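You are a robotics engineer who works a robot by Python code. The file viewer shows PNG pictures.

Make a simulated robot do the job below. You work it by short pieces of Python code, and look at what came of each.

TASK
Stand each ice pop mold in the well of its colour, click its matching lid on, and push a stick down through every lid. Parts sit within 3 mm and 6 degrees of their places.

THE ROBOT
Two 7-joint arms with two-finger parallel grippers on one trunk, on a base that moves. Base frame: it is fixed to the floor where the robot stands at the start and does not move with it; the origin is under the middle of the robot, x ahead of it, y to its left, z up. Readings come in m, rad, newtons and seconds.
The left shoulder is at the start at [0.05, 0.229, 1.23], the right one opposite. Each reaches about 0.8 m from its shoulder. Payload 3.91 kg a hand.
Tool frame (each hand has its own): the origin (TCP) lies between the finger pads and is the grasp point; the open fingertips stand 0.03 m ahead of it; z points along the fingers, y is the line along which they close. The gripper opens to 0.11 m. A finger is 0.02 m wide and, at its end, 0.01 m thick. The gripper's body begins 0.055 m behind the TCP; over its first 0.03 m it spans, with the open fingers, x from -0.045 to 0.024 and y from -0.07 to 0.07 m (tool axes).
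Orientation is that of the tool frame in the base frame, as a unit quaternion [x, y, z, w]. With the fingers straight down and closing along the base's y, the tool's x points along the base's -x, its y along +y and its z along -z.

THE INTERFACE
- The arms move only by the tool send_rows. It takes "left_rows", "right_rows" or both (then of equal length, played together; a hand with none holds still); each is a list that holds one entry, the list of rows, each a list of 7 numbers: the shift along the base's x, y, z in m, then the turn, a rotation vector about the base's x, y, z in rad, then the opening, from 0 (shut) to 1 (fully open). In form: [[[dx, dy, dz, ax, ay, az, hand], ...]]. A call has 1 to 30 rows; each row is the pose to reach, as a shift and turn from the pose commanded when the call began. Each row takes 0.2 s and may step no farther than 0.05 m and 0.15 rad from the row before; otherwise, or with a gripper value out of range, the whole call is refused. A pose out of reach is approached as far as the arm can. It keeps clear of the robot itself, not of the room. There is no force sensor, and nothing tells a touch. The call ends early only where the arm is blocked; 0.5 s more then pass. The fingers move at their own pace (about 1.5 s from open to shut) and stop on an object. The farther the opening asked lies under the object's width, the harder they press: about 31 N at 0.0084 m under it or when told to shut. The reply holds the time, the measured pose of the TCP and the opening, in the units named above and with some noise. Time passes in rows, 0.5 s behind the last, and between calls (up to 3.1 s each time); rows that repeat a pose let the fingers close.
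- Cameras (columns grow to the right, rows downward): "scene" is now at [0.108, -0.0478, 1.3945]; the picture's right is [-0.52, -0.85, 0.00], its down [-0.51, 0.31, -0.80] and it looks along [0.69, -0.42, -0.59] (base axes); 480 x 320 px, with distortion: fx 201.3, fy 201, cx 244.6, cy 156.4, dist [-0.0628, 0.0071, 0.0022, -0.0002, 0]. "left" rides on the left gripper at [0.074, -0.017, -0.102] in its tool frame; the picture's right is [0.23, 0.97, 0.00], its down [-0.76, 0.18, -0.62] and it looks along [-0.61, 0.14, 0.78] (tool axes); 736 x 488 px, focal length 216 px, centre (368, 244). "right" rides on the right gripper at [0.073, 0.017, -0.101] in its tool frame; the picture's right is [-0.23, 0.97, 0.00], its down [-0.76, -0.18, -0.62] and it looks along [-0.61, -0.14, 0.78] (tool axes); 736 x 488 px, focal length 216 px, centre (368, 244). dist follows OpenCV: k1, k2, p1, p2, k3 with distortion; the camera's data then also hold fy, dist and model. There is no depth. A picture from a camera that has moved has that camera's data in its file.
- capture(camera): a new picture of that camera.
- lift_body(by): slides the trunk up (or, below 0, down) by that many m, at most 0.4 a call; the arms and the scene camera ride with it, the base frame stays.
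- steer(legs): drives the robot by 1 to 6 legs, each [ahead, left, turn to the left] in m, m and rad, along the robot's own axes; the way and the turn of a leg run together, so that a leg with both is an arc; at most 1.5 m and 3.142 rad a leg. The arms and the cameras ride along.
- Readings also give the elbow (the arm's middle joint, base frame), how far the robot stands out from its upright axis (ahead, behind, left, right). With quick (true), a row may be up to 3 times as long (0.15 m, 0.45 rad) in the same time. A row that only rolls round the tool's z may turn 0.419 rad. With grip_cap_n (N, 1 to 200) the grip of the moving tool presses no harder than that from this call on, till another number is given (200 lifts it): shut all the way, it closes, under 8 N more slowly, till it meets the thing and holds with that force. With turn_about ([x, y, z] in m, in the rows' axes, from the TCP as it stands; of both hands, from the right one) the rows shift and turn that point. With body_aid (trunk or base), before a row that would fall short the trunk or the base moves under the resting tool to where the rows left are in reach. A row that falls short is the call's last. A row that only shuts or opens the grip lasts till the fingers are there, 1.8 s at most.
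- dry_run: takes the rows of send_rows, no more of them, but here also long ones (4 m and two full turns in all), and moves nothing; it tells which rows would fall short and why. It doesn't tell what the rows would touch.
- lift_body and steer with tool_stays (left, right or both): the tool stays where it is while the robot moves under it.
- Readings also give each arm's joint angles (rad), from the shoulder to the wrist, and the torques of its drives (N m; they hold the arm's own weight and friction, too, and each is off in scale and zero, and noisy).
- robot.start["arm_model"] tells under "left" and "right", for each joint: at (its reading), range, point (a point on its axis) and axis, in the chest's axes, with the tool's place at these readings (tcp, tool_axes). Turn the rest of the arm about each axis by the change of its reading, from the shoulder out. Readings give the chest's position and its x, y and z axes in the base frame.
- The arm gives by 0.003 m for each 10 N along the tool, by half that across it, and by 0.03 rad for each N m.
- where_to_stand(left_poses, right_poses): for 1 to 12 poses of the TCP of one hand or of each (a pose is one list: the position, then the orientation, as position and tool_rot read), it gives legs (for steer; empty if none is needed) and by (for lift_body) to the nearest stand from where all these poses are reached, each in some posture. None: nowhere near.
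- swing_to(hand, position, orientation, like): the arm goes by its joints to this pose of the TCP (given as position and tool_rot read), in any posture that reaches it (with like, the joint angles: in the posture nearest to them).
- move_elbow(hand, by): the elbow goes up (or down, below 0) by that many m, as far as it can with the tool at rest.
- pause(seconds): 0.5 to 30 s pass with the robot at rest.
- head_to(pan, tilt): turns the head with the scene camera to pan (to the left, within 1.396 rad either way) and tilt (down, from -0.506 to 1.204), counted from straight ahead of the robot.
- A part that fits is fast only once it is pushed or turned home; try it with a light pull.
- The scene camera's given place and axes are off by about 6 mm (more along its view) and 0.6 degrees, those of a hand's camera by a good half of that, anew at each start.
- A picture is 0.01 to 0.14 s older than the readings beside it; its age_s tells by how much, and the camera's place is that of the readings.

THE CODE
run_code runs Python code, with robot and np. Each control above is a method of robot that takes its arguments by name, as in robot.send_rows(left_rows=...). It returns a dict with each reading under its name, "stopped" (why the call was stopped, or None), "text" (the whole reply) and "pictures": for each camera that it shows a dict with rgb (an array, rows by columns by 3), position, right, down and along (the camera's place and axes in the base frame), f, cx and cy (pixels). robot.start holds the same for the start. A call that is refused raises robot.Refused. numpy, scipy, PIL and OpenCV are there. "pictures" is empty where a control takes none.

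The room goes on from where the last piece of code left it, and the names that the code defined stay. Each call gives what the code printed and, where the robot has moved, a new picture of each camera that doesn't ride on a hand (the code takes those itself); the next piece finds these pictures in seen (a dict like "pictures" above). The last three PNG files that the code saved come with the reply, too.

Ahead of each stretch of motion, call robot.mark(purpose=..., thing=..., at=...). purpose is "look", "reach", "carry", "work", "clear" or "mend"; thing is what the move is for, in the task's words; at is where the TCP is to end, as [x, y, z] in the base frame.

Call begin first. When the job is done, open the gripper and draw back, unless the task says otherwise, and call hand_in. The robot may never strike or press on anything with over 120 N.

Request:
begin()

```text
The code runs in /workdir/runs/start0.
t: 0.0
left_position: [0.4143, -0.0448, 1.2208]
left_tool_rot: [0.0, 1.0, 0.0, 0.0]
left_grip_width: 0.1099
left_joint angles: [2.054, 0.098, -1.602, 1.412, -1.098, 1.662, -1.813]
left_joint torques: [11.86, 2.37, 5.0, -2.9, -0.02, -0.02, 0.1]
left_elbow: [0.3266, 0.2432, 1.3734]
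right_position: [0.3007, -0.3744, 1.2267]
right_tool_rot: [0.0, 1.0, -0.001, -0.001]
right_grip_width: 0.1099
right_joint angles: [-0.002, 1.796, 0.541, 2.072, -1.091, 1.909, -2.494]
right_joint torques: [5.31, 8.56, 3.22, -1.85, 0.05, -0.11, -0.14]
right_elbow: [0.0677, -0.5285, 1.3093]
trunk travel left (down, up): [-0.45, 0.053]
robot x, y, heading: [-0.0005, -0.0002, 0.003]
stands out: [0.459, 0.295, 0.295, 0.597]
chest position: [-0.0, -0.0012, 1.23]
chest axes: [[1.0, 0.0, 0.0], [0.0, 1.0, 0.0], [0.0, 0.0, 1.0]]
head pan, tilt: [-0.546, 0.635]
at 0 s; pictures: scene
```

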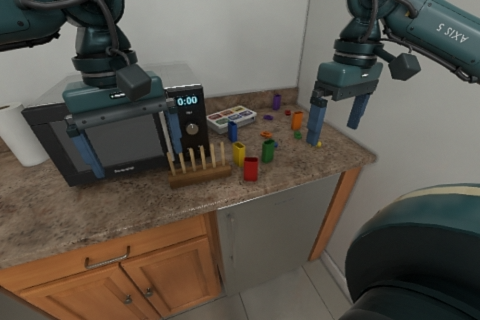

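```python
from PIL import Image
import cv2, json
print(robot.start.keys())
for k,v in robot.start.items():
    if k not in('pictures','text'): print(k, v)
def cap(cam, name=None, scale=1):
    r=robot.capture(camera=cam)
    p=r['pictures'][cam]
    im=Image.fromarray(p['rgb'])
    if scale!=1: im=im.resize((im.width*scale,im.height*scale),Image.LANCZOS)
    im.save(name or cam+'.png')
    return p
ps=cap('scene',scale=3); pl=cap('left',scale=2); pr=cap('right',scale=2)
for p in (ps,pl,pr): print({k:v for k,v in p.items() if k!='rgb'})
```

```text
dict_keys(['stopped', 'text', 't', 'left_position', 'left_tool_rot', 'left_grip_width', 'left_joint angles', 'left_joint torques', 'left_elbow', 'right_position', 'right_tool_rot', 'right_grip_width', 'right_joint angles', 'right_joint torques', 'right_elbow', 'trunk travel left (down, up)', 'robot x, y, heading', 'stands out', 'chest position', 'chest axes', 'head pan, tilt', 'pictures', 'arm_model'])
stopped None
t 0.0
left_position [0.4143, -0.0448, 1.2208]
left_tool_rot [0.0, 1.0, 0.0, 0.0]
left_grip_width 0.1099
left_joint angles [2.054, 0.098, -1.602, 1.412, -1.098, 1.662, -1.813]
left_joint torques [11.86, 2.37, 5.0, -2.9, -0.02, -0.02, 0.1]
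left_elbow [0.3266, 0.2432, 1.3734]
right_position [0.3007, -0.3744, 1.2267]
right_tool_rot [0.0, 1.0, -0.001, -0.001]
right_grip_width 0.1099
right_joint angles [-0.002, 1.796, 0.541, 2.072, -1.091, 1.909, -2.494]
right_joint torques [5.31, 8.56, 3.22, -1.85, 0.05, -0.11, -0.14]
right_elbow [0.0677, -0.5285, 1.3093]
trunk travel left (down, up) [-0.45, 0.053]
robot x, y, heading [-0.0005, -0.0002, 0.003]
stands out [0.459, 0.295, 0.295, 0.597]
chest position [-0.0, -0.0012, 1.23]
chest axes [[1.0, 0.0, 0.0], [0.0, 1.0, 0.0], [0.0, 0.0, 1.0]]
head pan, tilt [-0.546, 0.635]
arm_model {'left': {'at': [2.05513, 0.09826, -1.60186, 1.41127, -1.09694, 1.66208, -1.81357], 'range': [[-1.15192, 2.96706], [-0.40143, 2.56563], [-2.56563, 2.56563], [0.03491, 2.51327], [-2.86234, 2.86234], [-2.00713, 2.00713], [-3.00197, 3.00197]], 'point': [[0.05, 0.1646, 0.0], [0.05, 0.229, 0.0], [0.1319, 0.2381, 0.0431], [0.3251, 0.2395, 0.144], [0.3652, 0.1518, 0.1619], [0.4141, -0.0453, 0.1805], [0.4141, -0.0454, 0.1255]], 'axis': [[0.0, -1.0, 0.0], [-0.4655, 0.0, 0.885], [-0.8808, -0.0981, -0.4633], [0.4626, 0.0309, -0.886], [-0.2398, 0.9665, -0.0915], [0.9706, 0.2408, 0.0002], [-0.0002, 0.0003, 1.0]], 'slides': [False, False, False, False, False, False, False], 'tcp': [0.4141, -0.0454, -0.0095], 'tool_axes': [[-1.0, -0.0005, -0.0002], [-0.0005, 1.0, -0.0003], [0.0002, -0.0003, -1.0]]}, 'right': {'at': [-0.00244, 1.79612, 0.54158, 2.07223, -1.09101, 1.90922, -2.49477], 'range': [[-1.15192, 2.96706], [-0.40143, 2.56563], [-2.56563, 2.56563], [0.03491, 2.51327], [-2.86234, 2.86234], [-2.00713, 2.00713], [-3.00197, 3.00197]], 'point': [[0.05, -0.1646, 0.0], [0.05, -0.229, 0.0], [0.0501, -0.3196, 0.0208], [0.0673, -0.5289, 0.0793], [0.1478, -0.4902, 0.1198], [0.3013, -0.374, 0.1874], [0.3013, -0.3741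, 0.1324]], 'axis': [[0.0, -1.0, 0.0], [-1.0, 0.0, 0.0024], [0.0005, -0.9747, 0.2234], [-0.5135, 0.1915, 0.8365], [0.7523, 0.5695, 0.3314], [-0.6033, 0.7975, -0.001], [0.0001, -0.0013, -1.0]], 'slides': [False, False, False, False, False, False, False], 'tcp': [0.3013, -0.3742, -0.0026], 'tool_axes': [[-1.0, -0.0009, -0.0001], [-0.0009, 1.0, -0.0013], [0.0001, -0.0013, -1.0]]}}
{'position': array([ 0.108 , -0.0478,  1.3945]), 'right': array([-0.5192, -0.8546,  0.    ]), 'down': array([-0.5072,  0.3081, -0.8049]), 'along': array([ 0.6879, -0.4179, -0.5934]), 'f': 201.3, 'cx': 244.6, 'cy': 156.4, 'fy': 201.0, 'dist': array([-0.0628,  0.0071,  0.0022, -0.0002,  0.    ]), 'model': 'radial', 'age_s': 0.021}
{'position': array([ 0.3395, -0.0635,  1.323 ]), 'right': array([-2.267e-01,  9.739e-01,  7.000e-04]), 'down': array([0.7616, 0.1767, 0.6235]), 'along': array([ 0.6072,  0.1418, -0.7818]), 'f': 216.3, 'cx': 368.0, 'cy': 244.0, 'age_s': 0.03}
{'position': array([ 0.229 , -0.3565,  1.3273]), 'right': array([ 0.226 ,  0.9741, -0.002 ]), 'down': array([ 0.7612, -0.1753,  0.6244]), 'along': array([ 0.6079, -0.1425, -0.7811]), 'f': 216.3, 'cx': 368.0, 'cy': 244.0, 'age_s': 0.048}
at 0 s; pictures: scene.png, left.png, right.png
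```

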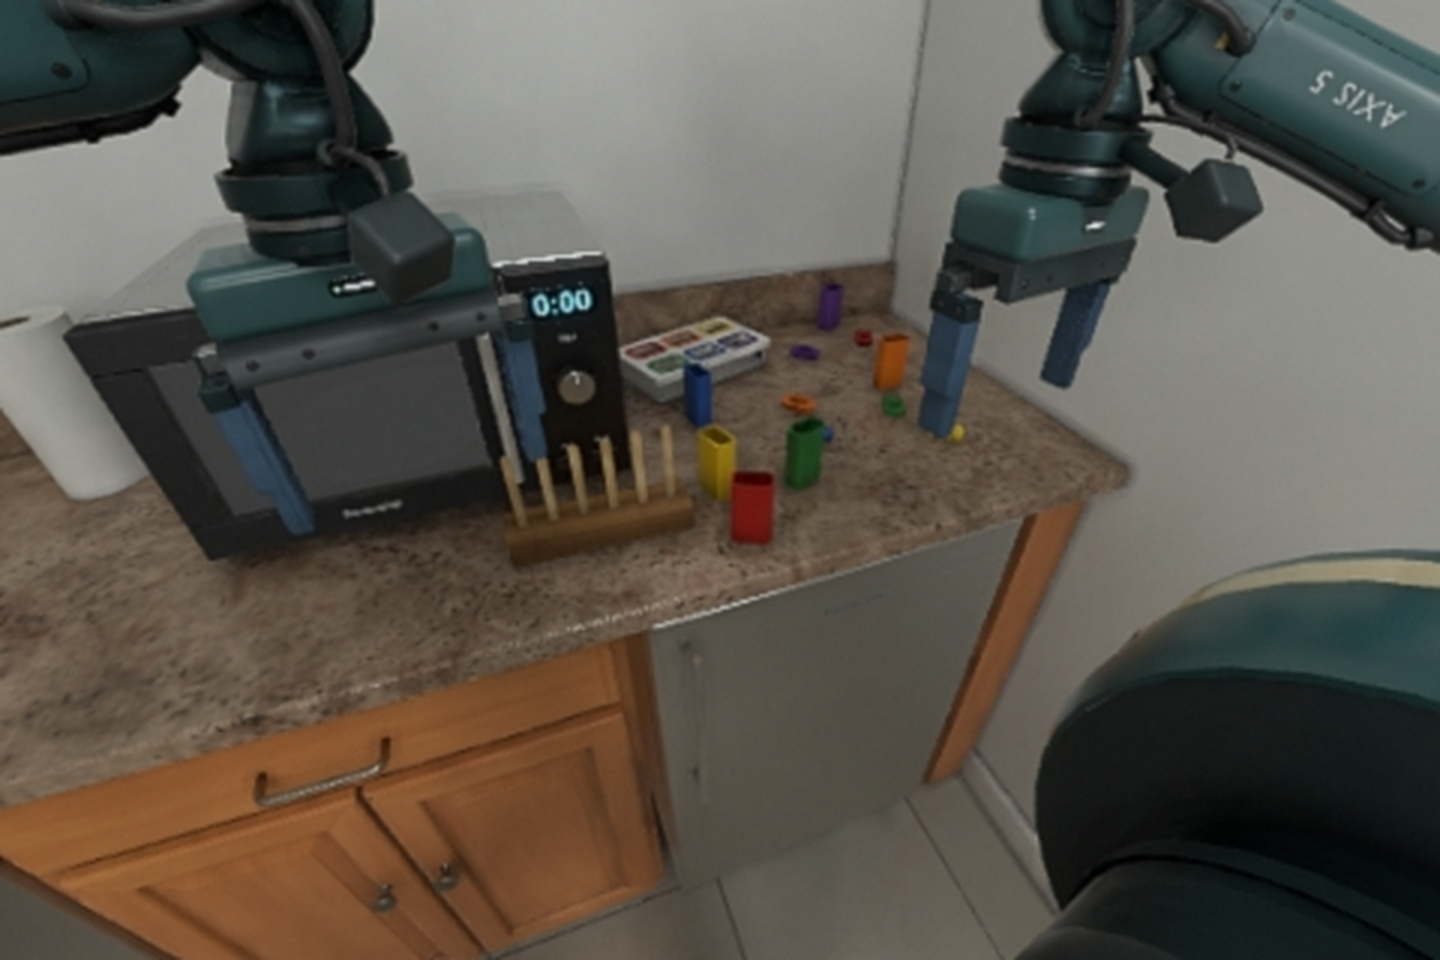

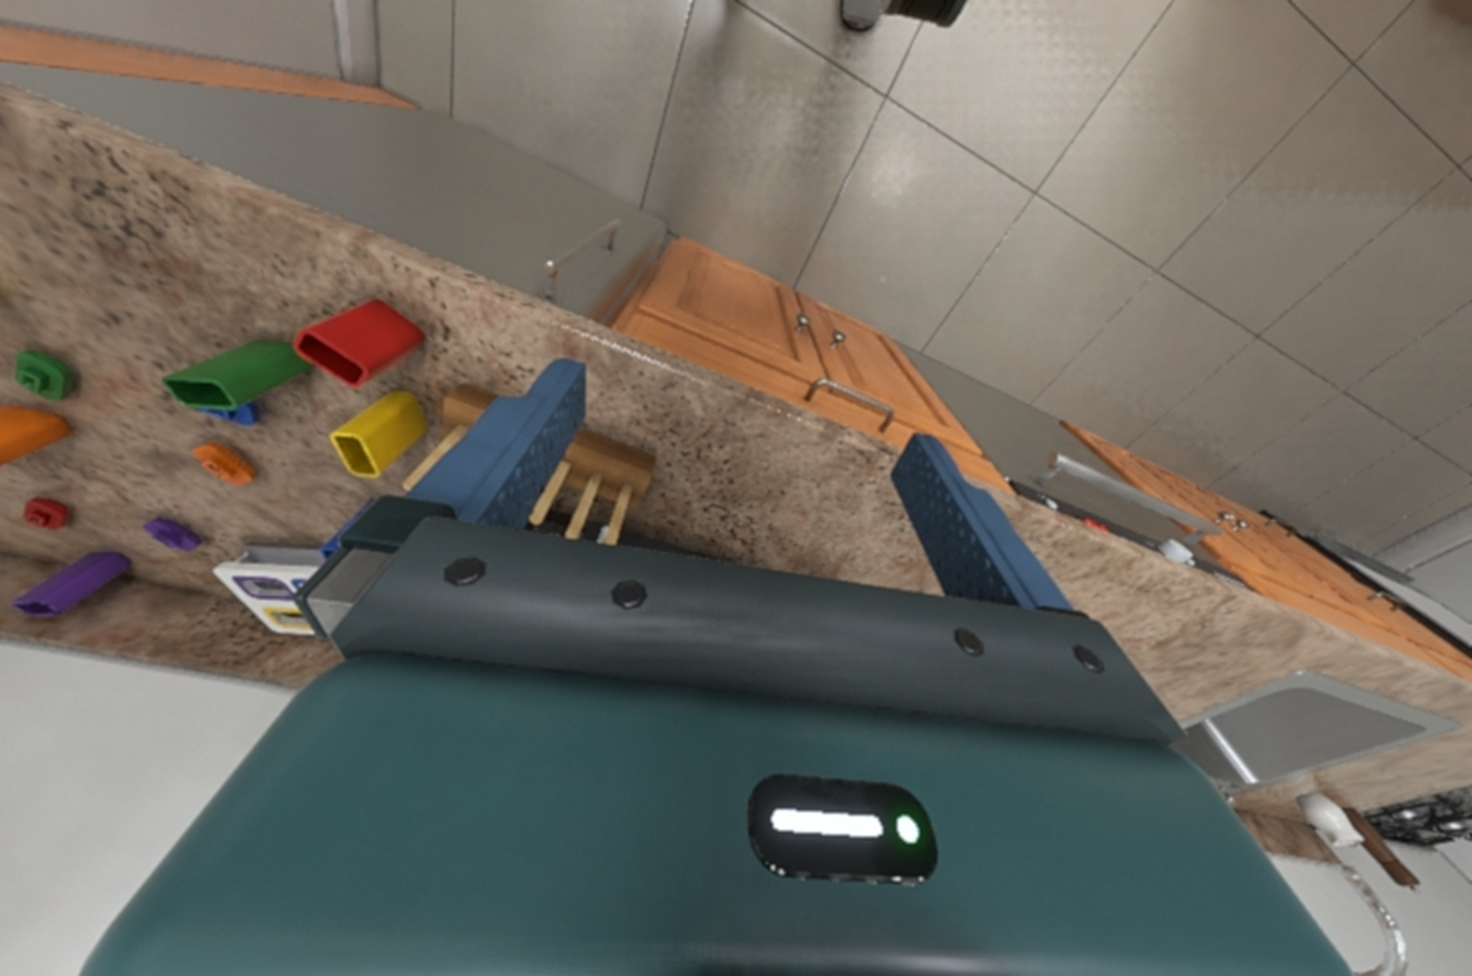

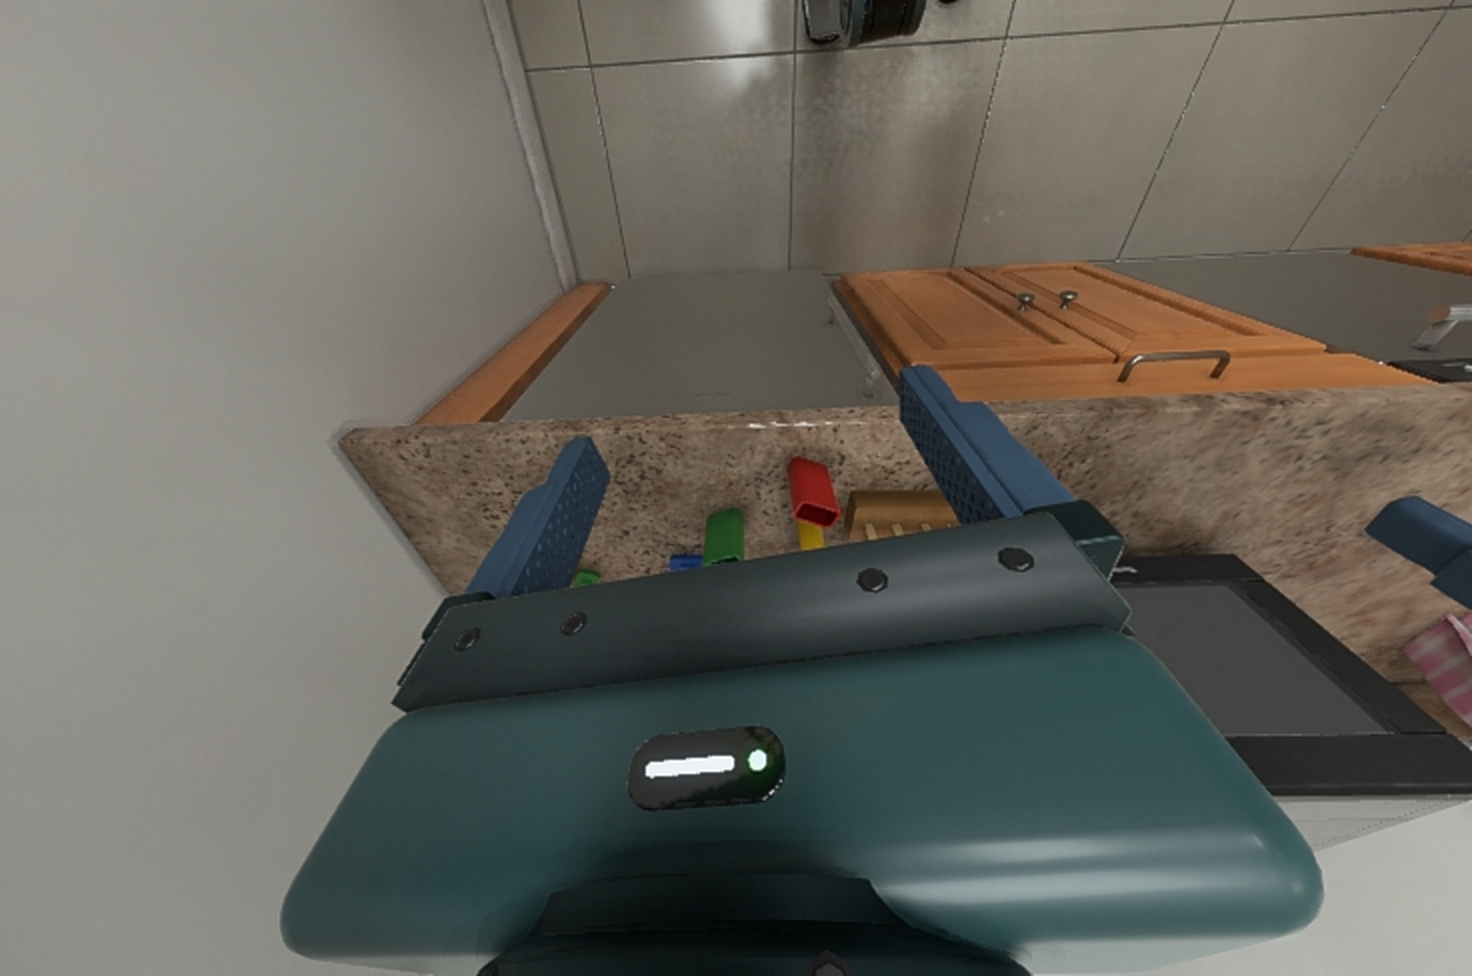

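```python
from scipy.spatial.transform import Rotation as Rot
from PIL import ImageDraw
np.set_printoptions(precision=4,suppress=True,linewidth=160)
def camR(p):
    M=np.stack([p['right'],p['down'],p['along']],1).astype(float)
    U,S,Vt=np.linalg.svd(M); return U@Vt
def K_(p): return np.array([[p['f'],0,p['cx']],[0,p.get('fy',p['f']),p['cy']],[0,0,1.]])
def ray(p,u,v):
    if 'dist' in p:
        x=cv2.undistortPoints(np.array([[[u,v]]],float),K_(p),np.array(p['dist'],float))[0,0]
    else: x=((u-p['cx'])/p['f'],(v-p['cy'])/p['f'])
    d=camR(p)@np.array([x[0],x[1],1.]); return np.array(p['position'],float),d/np.linalg.norm(d)
def proj(p,X):
    X=np.atleast_2d(np.array(X,float)); c=(X-p['position'])@camR(p)
    x=c[:,:2]/c[:,2:3]
    if 'dist' in p:
        k1,k2,p1,p2,k3=p['dist']; r2=(x**2).sum(1); rad=1+k1*r2+k2*r2**2+k3*r2**3
        xx=x[:,0]*rad+2*p1*x[:,0]*x[:,1]+p2*(r2+2*x[:,0]**2); yy=x[:,1]*rad+p1*(r2+2*x[:,1]**2)+2*p2*x[:,0]*x[:,1]
        x=np.stack([xx,yy],1)
    return x*np.array([p['f'],p.get('fy',p['f'])])+np.array([p['cx'],p['cy']])
def onz(p,u,v,z):
    o,d=ray(p,u,v); return o+d*(z-o[2])/d[2]
def tri(obs):
    A=np.zeros((3,3));b=np.zeros(3)
    for p,u,v in obs:
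        o,d=ray(p,u,v);M=np.eye(3)-np.outer(d,d);A+=M;b+=M@o
    X=np.linalg.solve(A,b); return X,[ (proj(p,X)[0]-[u,v]).round(1) for p,u,v in obs]
def avg(cam,n=4):
    pp=[robot.capture(camera=cam)['pictures'][cam] for i in range(n)]
    p=dict(pp[0]); p['rgb']=np.mean([q['rgb'].astype(float) for q in pp],0).round().astype(np.uint8)
    for k in('position','right','down','along'): p[k]=np.mean([q[k] for q in pp],0)
    return p
def crop(p,box,s,name,grid=20,gamma=1.0,pts=None,lines=None):
    x0,y0,x1,y1=box
    a=p['rgb']
    if gamma!=1: a=(255*(a/255.)**gamma).astype(np.uint8)
    im=Image.fromarray(a).crop(box).resize(((x1-x0)*s,(y1-y0)*s),Image.BICUBIC)
    d=ImageDraw.Draw(im)
    T=lambda u,v:((u-x0+.5)*s,(v-y0+.5)*s)
    if grid:
        for u in range((x0//grid+1)*grid,x1,grid):
            d.line([T(u,y0),T(u,y0+6/s)],fill='cyan'); d.text((T(u,y0)[0]+2,2),str(u),fill='cyan')
            for v in range((y0//grid+1)*grid,y1,grid):
                a,b=T(u,v); d.point([(a,b),(a+1,b),(a-1,b),(a,b+1),(a,b-1)],fill='cyan')
        for v in range((y0//grid+1)*grid,y1,grid):
            d.line([T(x0,v),T(x0+6/s,v)],fill='cyan'); d.text((2,T(x0,v)[1]+2),str(v),fill='cyan')
    if pts is not None:
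        for u,v in pts:
            a,b=T(u,v); d.ellipse([a-2,b-2,a+2,b+2],outline='magenta')
    if lines is not None:
        for L in lines: d.line([T(u,v) for u,v in L],fill='magenta')
    im.save(name)
S0=avg('scene',8);L0=avg('left');R0=avg('right')
crop(S0,(160,80,340,200),8,'a.png',10,0.8)
crop(L0,(0,130,340,330),4,'b.png',20,0.8)
crop(R0,(270,200,490,310),6,'c.png',10,0.8)
```

```text
at 0 s; pictures: a.png, b.png, c.png
```

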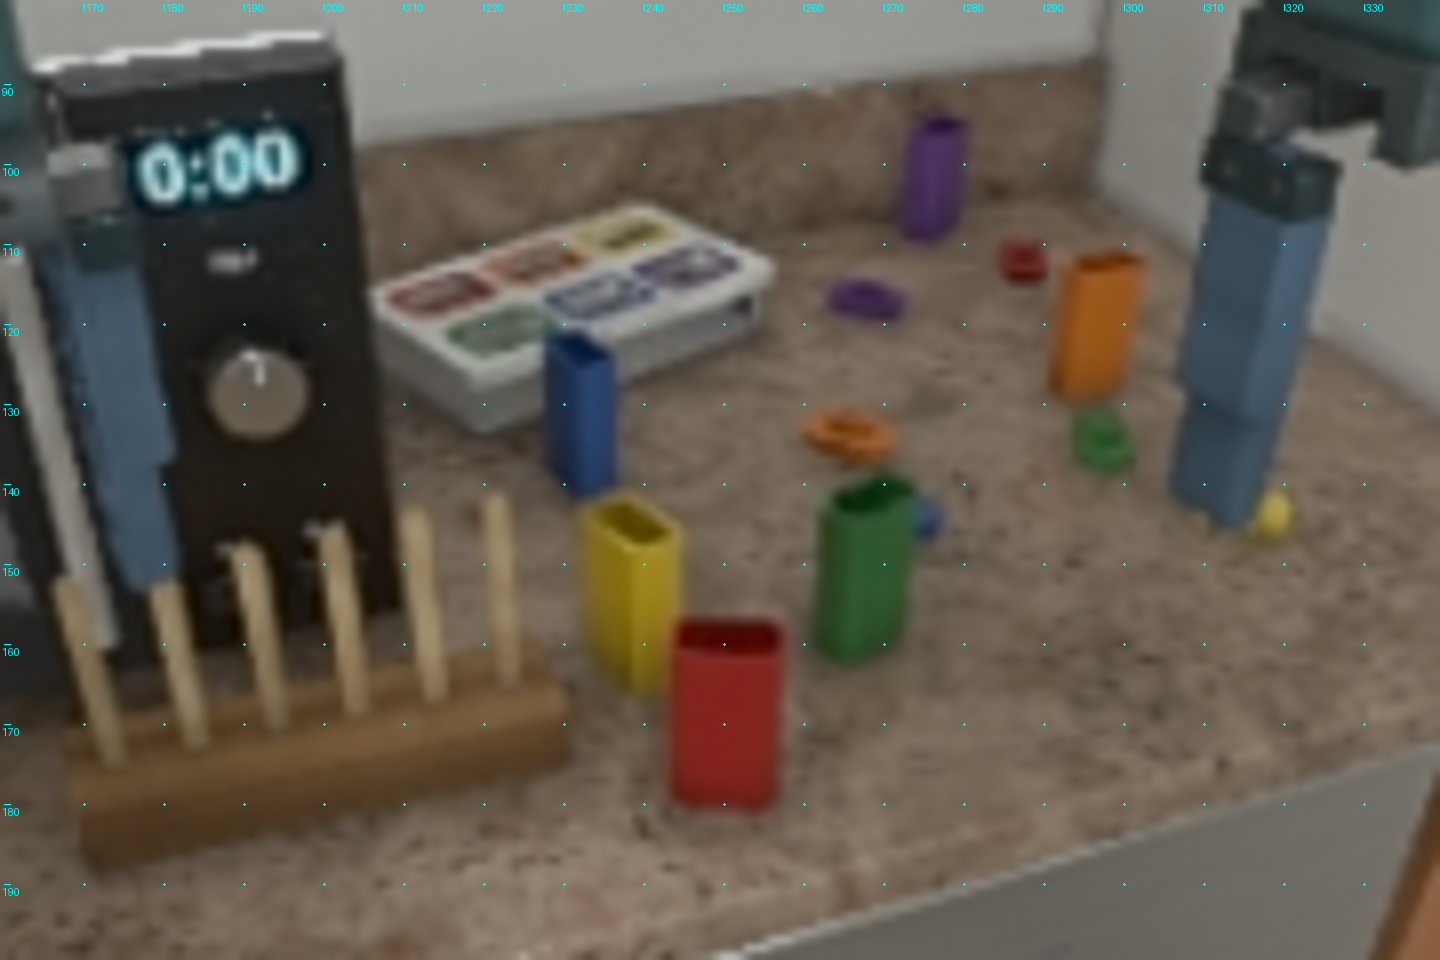

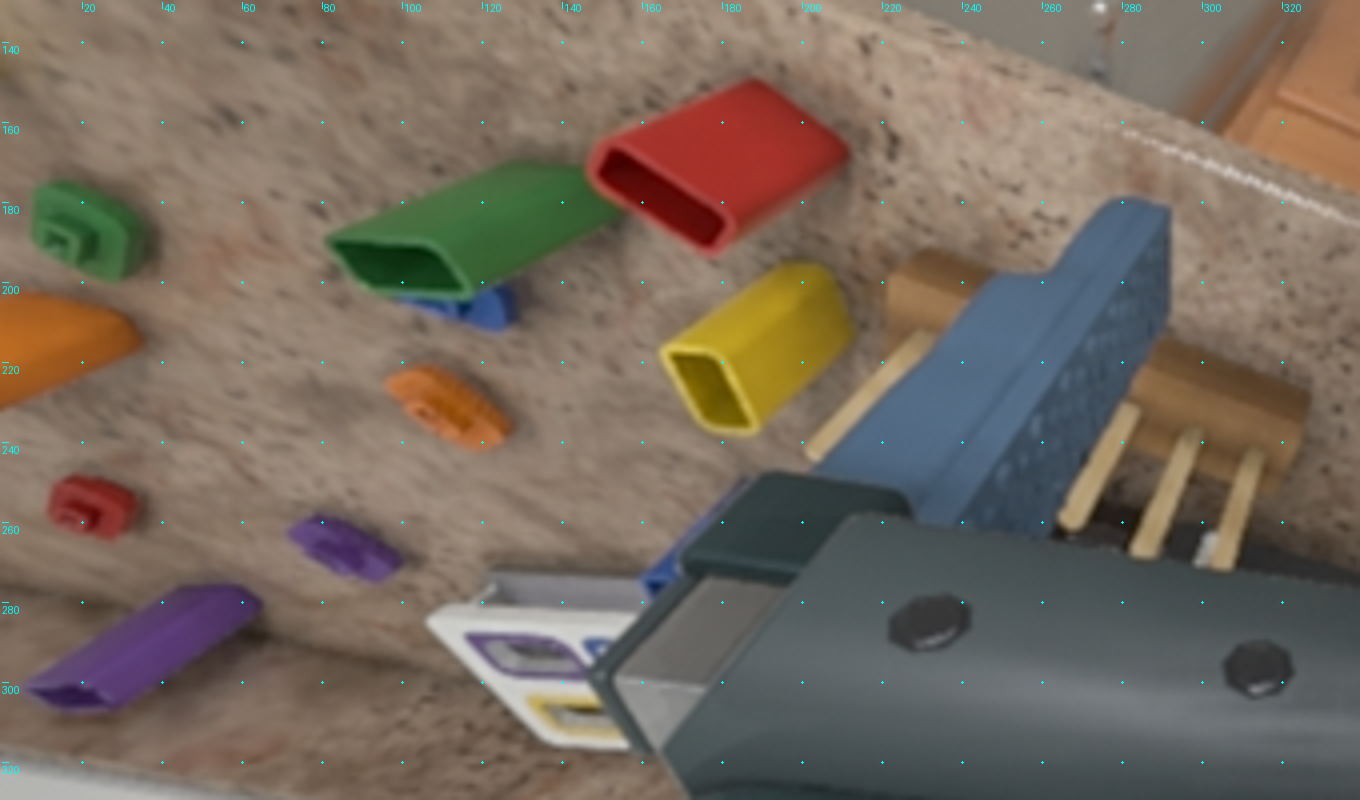

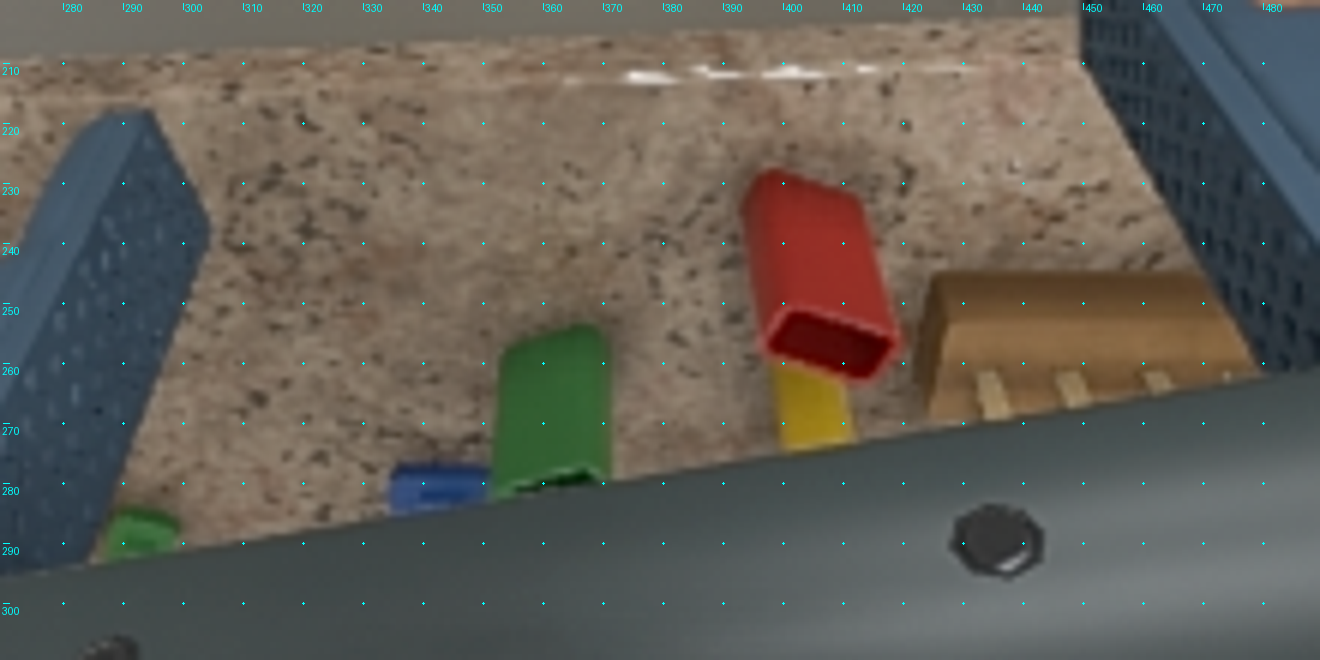

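```python
print('red top',tri([(S0,250.5,158.5),(L0,165,179),(R0,408,257)]))
print('yel top',tri([(S0,238.2,144.7),(L0,177,226.5)]))
print('grn top',tri([(S0,268,141.5),(L0,100,196)]))
print('pur top',tri([(S0,277,95),(L0,17,303)]))
print('org lid',tri([(S0,265.7,133.7),(L0,111,231)]))
print('pur lid',tri([(S0,268,117),(L0,85,266)]))
print('red lid',tri([(S0,287.3,112),(L0,22,256)]))
print('grn lid',tri([(S0,297.3,134.5),(L0,20,187),(R0,293.5,288.5)]))
print('stick R',tri([(S0,221.5,141.5),(L0,203,243)]))
print('stick L',tri([(S0,168,152),(L0,305,271)]))
print('stand corner',tri([(S0,256.3,112.5),(L0,106,285)]))
print('stand corner far',tri([(S0,240,105),(L0,136,315)]))
print('pur well',tri([(S0,245.5,112.5),(L0,131,293)]))
print('red bottom corner',tri([(S0,256,180.5),(L0,188,149),(R0,397,227.5)]))
```

```text
red top (array([ 0.5428, -0.3417,  0.9953]), [array([1.9, 1. ]), array([1.3, 2.3]), array([1.5, 1. ])])
yel top (array([ 0.6071, -0.3261,  1.0234]), [array([ 0.1, -0.2]), array([ 0.5, -0.2])])
grn top (array([ 0.5778, -0.4295,  1.0176]), [array([ 0., -0.]), array([ 0.1, -0. ])])
pur top (array([ 0.915 , -0.7399,  1.0264]), [array([-0. ,  0.3]), array([-0.8,  0.6])])
org lid (array([ 0.7092, -0.5201,  0.9576]), [array([ 0. , -0.1]), array([ 0.2, -0.1])])
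pur lid (array([ 0.8341, -0.6253,  0.9603]), [array([ 0., -0.]), array([ 0., -0.])])
red lid (array([ 0.8368, -0.7545,  0.9561]), [array([-0. ,  0.1]), array([-0.5,  0.3])])
grn lid (array([ 0.6593, -0.6723,  0.9284]), [array([1.3, 0.8]), array([ 2.1, -0.2]), array([1.1, 2.3])])
stick R (array([ 0.594 , -0.2604,  1.0649]), [array([ 0.1, -0.2]), array([ 0.6, -0.2])])
stick L (array([ 0.6145, -0.1043,  1.0706]), [array([ 0.7, -0.3]), array([1.3, 0. ])])
stand corner (array([ 0.8543, -0.5675,  0.9898]), [array([-0.,  0.]), array([-0.1,  0.1])])
stand corner far (array([ 0.9489, -0.5314,  1.003 ]), [array([-0.,  0.]), array([-0.,  0.])])
pur well (array([ 0.8501, -0.5033,  1.0054]), [array([-0. ,  0.2]), array([-0.4,  0.3])])
red bottom corner (array([ 0.5227, -0.3532,  0.9102]), [array([1.7, 0.4]), array([1.6, 1.9]), array([1.2, 0.4])])
at 0 s; pictures: none, as the robot has not moved
```

```python
def ortho(p,z,xr,yr,res):
    # image: up=+x, left=+y
    xs=np.arange(xr[1],xr[0],-res); ys=np.arange(yr[1],yr[0],-res)
    X,Y=np.meshgrid(xs,ys,indexing='ij')
    P=np.stack([X.ravel(),Y.ravel(),np.full(X.size,z)],1)
    uv=proj(p,P).astype(np.float32)
    ok=((P-p['position'])@camR(p)[:,2])>0.01
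    uv[~ok]=-10
    uv=uv.reshape(X.shape+(2,))
    return cv2.remap(p['rgb'],uv[...,0],uv[...,1],cv2.INTER_CUBIC)
def orthoimg(p,z,xr,yr,res,name=None,grid=0.1,gamma=0.8):
    a=ortho(p,z,xr,yr,res); a=(255*(a/255.)**gamma).astype(np.uint8)
    im=Image.fromarray(a); d=ImageDraw.Draw(im)
    if grid:
        gx=np.arange(np.ceil(xr[0]/grid)*grid,xr[1],grid); gy=np.arange(np.ceil(yr[0]/grid)*grid,yr[1],grid)
        for x in gx:
            r=(xr[1]-x)/res; d.text((2,r-5),'%.3f'%x,fill='cyan')
            for y in gy:
                c=(yr[1]-y)/res; d.line([(c-2,r),(c+2,r)],fill='cyan'); d.line([(c,r-2),(c,r+2)],fill='cyan')
        for y in gy: d.text(((yr[1]-y)/res-15,2),'%.3f'%y,fill='cyan')
    if name: im.save(name)
    return im
orthoimg(S0,0.915,(0.3,1.2),(-1.0,0.3),0.001,'a.png')
orthoimg(L0,0.915,(0.3,1.2),(-1.0,0.3),0.001,'b.png')
orthoimg(R0,0.915,(0.3,1.2),(-1.0,0.3),0.001,'c.png')
```

```text
at 0 s; pictures: a.png, b.png, c.png
```

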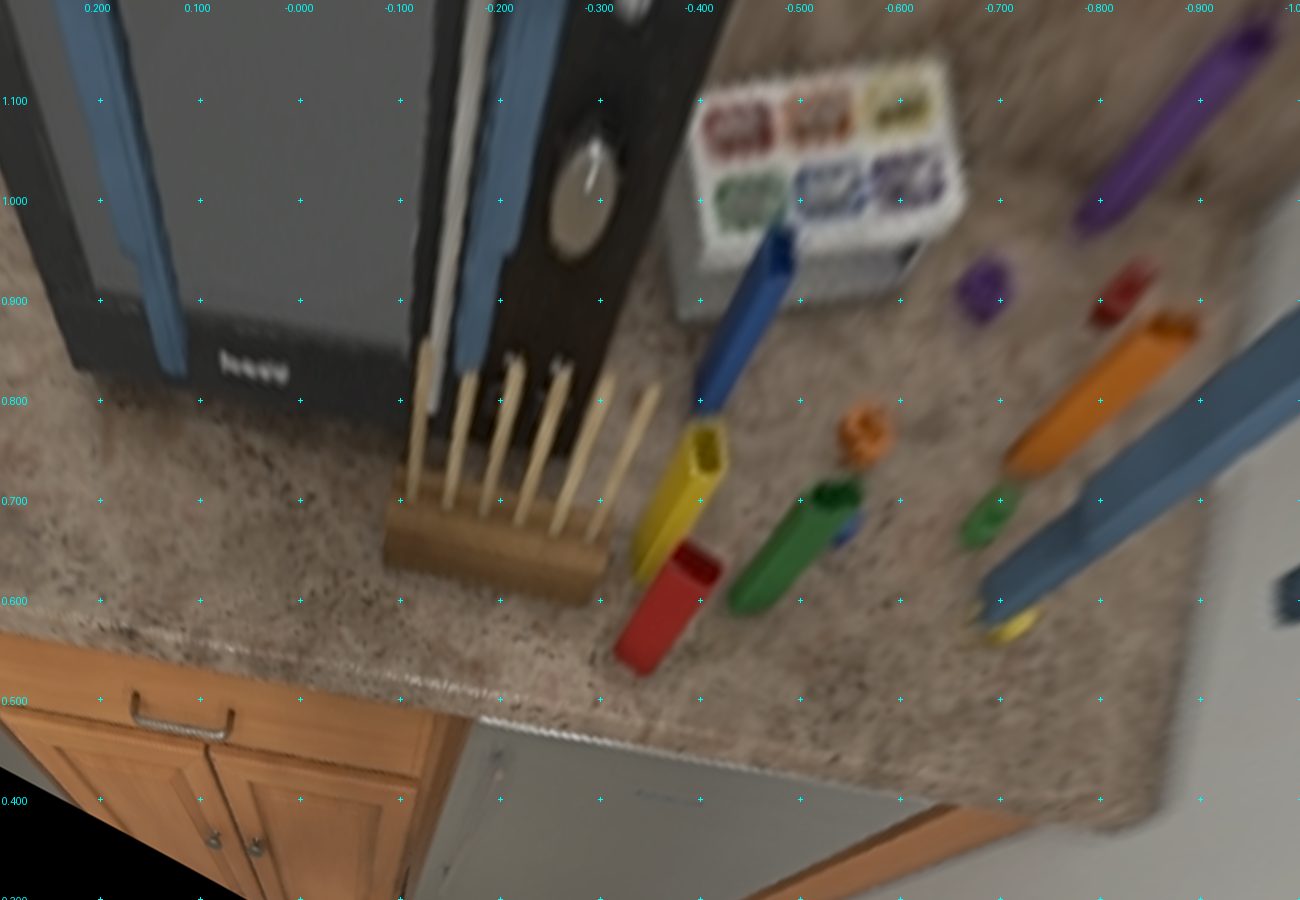

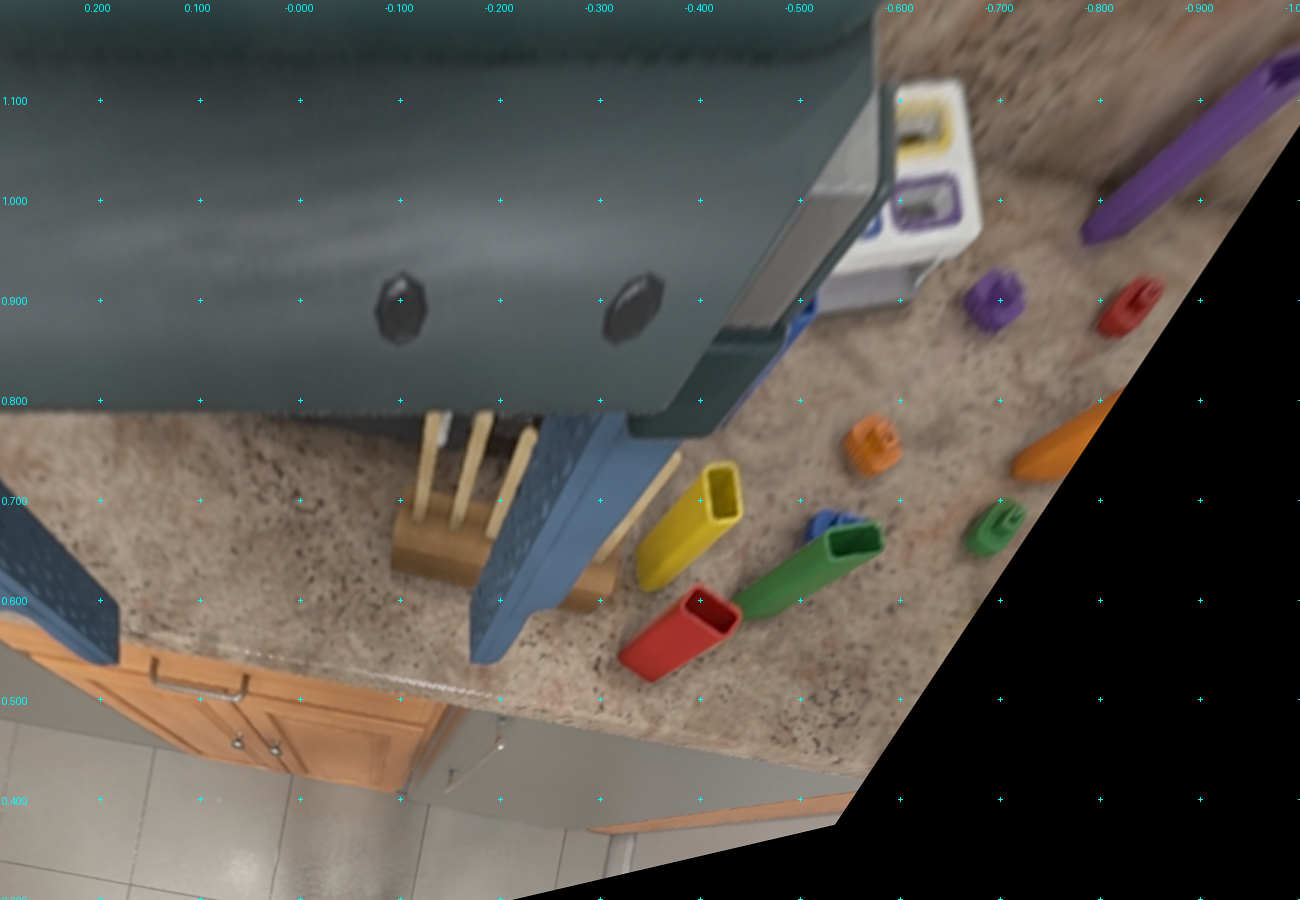

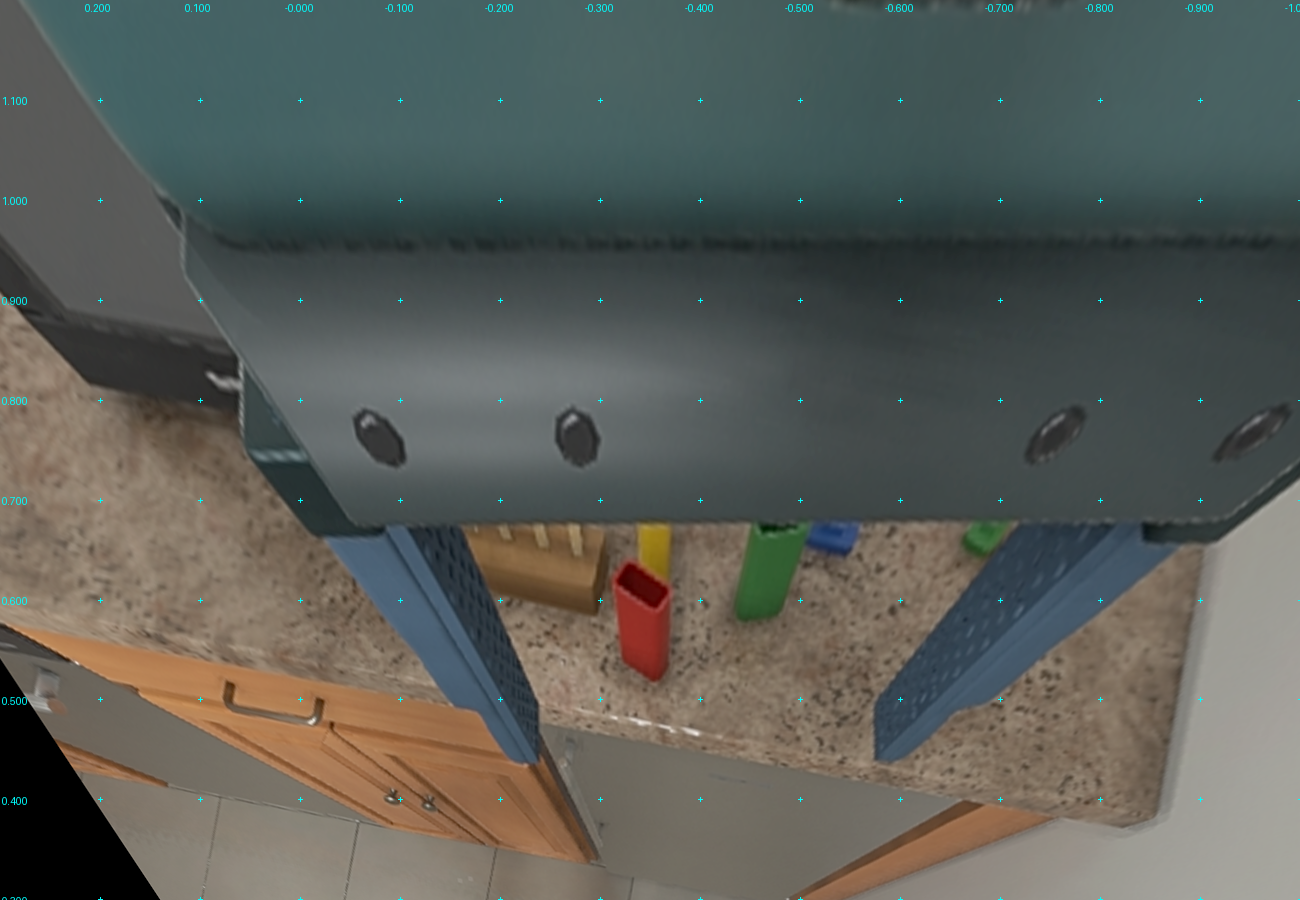

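```python
AM=robot.start['arm_model']
def fk(hand,q,full=False):
    m=AM[hand]; R=np.eye(3); t=np.zeros(3); pts=[];axs=[]
    for a0,p,ax,qq in zip(m['at'],m['point'],m['axis'],q):
        p=np.array(p);ax=np.array(ax)/np.linalg.norm(ax)
        pts.append(R@p+t); axs.append(R@ax)
        Rj=Rot.from_rotvec(ax*(qq-a0)).as_matrix()
        t=R@(p-Rj@p)+t; R=R@Rj
    P=R@np.array(m['tcp'])+t; T=R@np.array(m['tool_axes']).T
    return (P,T,np.array(pts),np.array(axs)) if full else (P,T)
for e in (0.035,0.2,0.4,0.6,0.8,1.0,1.4):
    q=np.array(AM['right']['at']);q[3]=e
    P,T,pts,axs=fk('right',q,True); print(e,np.linalg.norm(pts[5]-pts[1]),np.linalg.norm(pts[5]-P))
print(fk('right',[0,0,0,0,0,0,0],True))
def toolR(yaw,tilt,flip=True):
    # yaw: heading of the fingers' forward lean; tilt from straight down; flip: camera on the far/top side
    f=np.array([np.cos(yaw),np.sin(yaw),0]); up=np.array([0,0,1.])
    z=f*np.sin(tilt)-up*np.cos(tilt); x=f*np.cos(tilt)+up*np.sin(tilt)
    if not flip: x=-x
    return np.stack([x,np.cross(z,x),z],1)
def pose(P,R): return [float(v) for v in P]+[float(v) for v in Rot.from_matrix(R).as_quat()]
wells=[(0.98,-0.403),(1.007,-0.548),(0.91,-0.41),(0.93,-0.56)]
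for tilt in (0,0.35,0.7,1.0):
  for hand in('right','left'):
    ps=[pose([x,y,1.0],toolR(0.15,tilt)) for x,y in wells]
    r=robot.where_to_stand(**{hand+'_poses':ps}); print(tilt,hand,r['text'])
print(onz(L0,430,10,0.0),onz(R0,430,15,0.0), tri([(L0,428,8),(R0,411,13)]))
crop(L0,(380,0,520,60),6,'a.png',10,0.6);crop(R0,(380,0,520,60),6,'b.png',10,0.6)
```

```text
0.035 0.6107119781887116 0.19000010526312877
0.2 0.611049453969214 0.19000010526312877
0.4 0.6058892743927075 0.19000010526312877
0.6 0.5946769212600038 0.19000010526312872
0.8 0.577524521744116 0.19000010526312872
1.0 0.5546036205210042 0.19000010526312872
1.4 0.49242886396399765 0.19000010526312874
(array([ 0.05  , -0.2289, -0.8001]), array([[-1.    , -0.    ,  0.    ],
       [-0.    ,  1.    ,  0.0001],
       [-0.    ,  0.0001, -1.    ]]), array([[ 0.05  , -0.1646,  0.    ],
       [ 0.05  , -0.229 ,  0.    ],
       [ 0.0501, -0.229 , -0.093 ],
       [ 0.07  , -0.2291, -0.31  ],
       [ 0.05  , -0.229 , -0.4061],
       [ 0.05  , -0.229 , -0.6101],
       [ 0.05  , -0.229 , -0.6651]]), array([[ 0.    , -1.    ,  0.    ],
       [-1.    ,  0.    , -0.    ],
       [ 0.    ,  0.    , -1.    ],
       [ 0.    , -1.    ,  0.    ],
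       [-0.    ,  0.    , -1.    ],
       [-0.0001, -1.    ,  0.    ],
       [ 0.    ,  0.0001, -1.    ]]))
0 right legs: None
by: None
0 left legs: None
by: None
0.35 right legs: [[0.15, -0.45, 0.0], [0.0, 0.0, 1.047]]
by: 0.0
0.35 left legs: [[0.15, -0.45, 0.0], [0.0, 0.0, -1.571]]
by: 0.0
0.7 right legs: [[0.15, -0.375, 0.0], [0.0, 0.0, 1.047]]
by: -0.1
0.7 left legs: [[0.15, -0.45, 0.0], [0.0, 0.0, -1.047]]
by: -0.1
1.0 right legs: [[0.15, -0.375, 0.0], [0.0, 0.0, 1.047]]
by: -0.1
1.0 left legs: [[0.15, -0.45, 0.0], [0.0, 0.0, -1.047]]
by: -0.1
[0.0836 0.1453 0.    ] [ 0.1064 -0.06    0.    ] (array([-0.0057,  0.0887, -0.5735]), [array([-22.4,  -1. ]), array([ 22. , -13.2])])
at 0 s; pictures: scene, a.png, b.png
```

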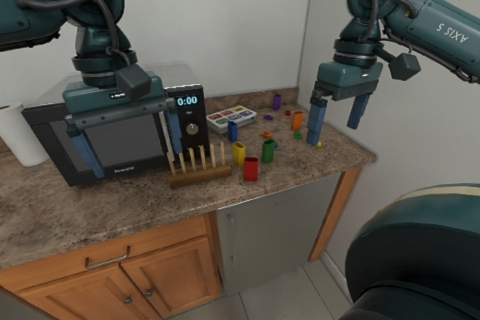

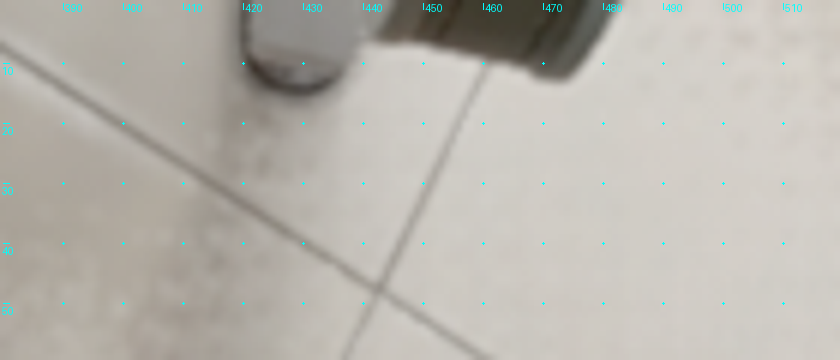

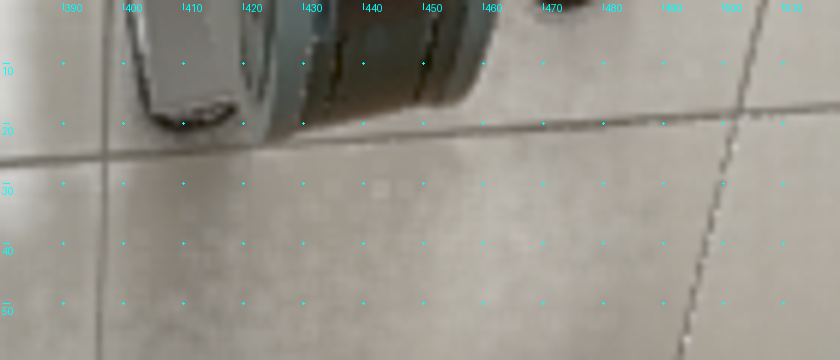

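```python
a0=np.radians(-10); U=np.array([np.cos(a0),np.sin(a0)]);V=np.array([-np.sin(a0),np.cos(a0)])
uv=lambda P:np.array([np.dot(P[:2],U),np.dot(P[:2],V)])
xy=lambda u,v:u*U+v*V
res=[]
for v in(-0.1,-0.2,-0.3,-0.4,-0.5):
  for u in(1.02,1.04,1.06,1.08,1.10):
    P=xy(u,v)
    r=robot.where_to_stand(right_poses=[pose([P[0],P[1],1.05],toolR(0.15,0))])
    lg=r.get('legs')
    print(u,v,lg,r.get('by'),uv(np.array(lg[0][:2])) if lg else None)
orthoimg(R0,0.0,(0.0,1.0),(-1.1,0.3),0.001,'a.png')
orthoimg(S0,0.0,(0.0,1.0),(-1.1,0.3),0.001,'b.png')
```

```text
1.02 -0.1 [[0.225, -0.075, 0.0], [0.0, 0.0, 1.047]] 0.0 [ 0.2346 -0.0348]
1.04 -0.1 [[0.225, -0.075, 0.0], [0.0, 0.0, 1.047]] 0.0 [ 0.2346 -0.0348]
1.06 -0.1 None None None
1.08 -0.1 None None None
1.1 -0.1 None None None
1.02 -0.2 [[0.225, -0.075, 0.0], [0.0, 0.0, 1.047]] 0.0 [ 0.2346 -0.0348]
1.04 -0.2 None None None
1.06 -0.2 None None None
1.08 -0.2 None None None
1.1 -0.2 None None None
1.02 -0.3 [[0.15, -0.375, 0.0], [0.0, 0.0, 1.047]] 0.0 [ 0.2128 -0.3433]
1.04 -0.3 None None None
1.06 -0.3 None None None
1.08 -0.3 None None None
1.1 -0.3 None None None
1.02 -0.4 [[0.15, -0.45, 0.0], [0.0, 0.0, 1.047]] 0.0 [ 0.2259 -0.4171]
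1.04 -0.4 None None None
1.06 -0.4 None None None
1.08 -0.4 None None None
1.1 -0.4 None None None
1.02 -0.5 [[0.15, -0.45, 0.0], [0.0, 0.0, 1.047]] 0.0 [ 0.2259 -0.4171]
1.04 -0.5 None None None
1.06 -0.5 None None None
1.08 -0.5 None None None
1.1 -0.5 None None None
at 0 s; pictures: scene, a.png, b.png
```

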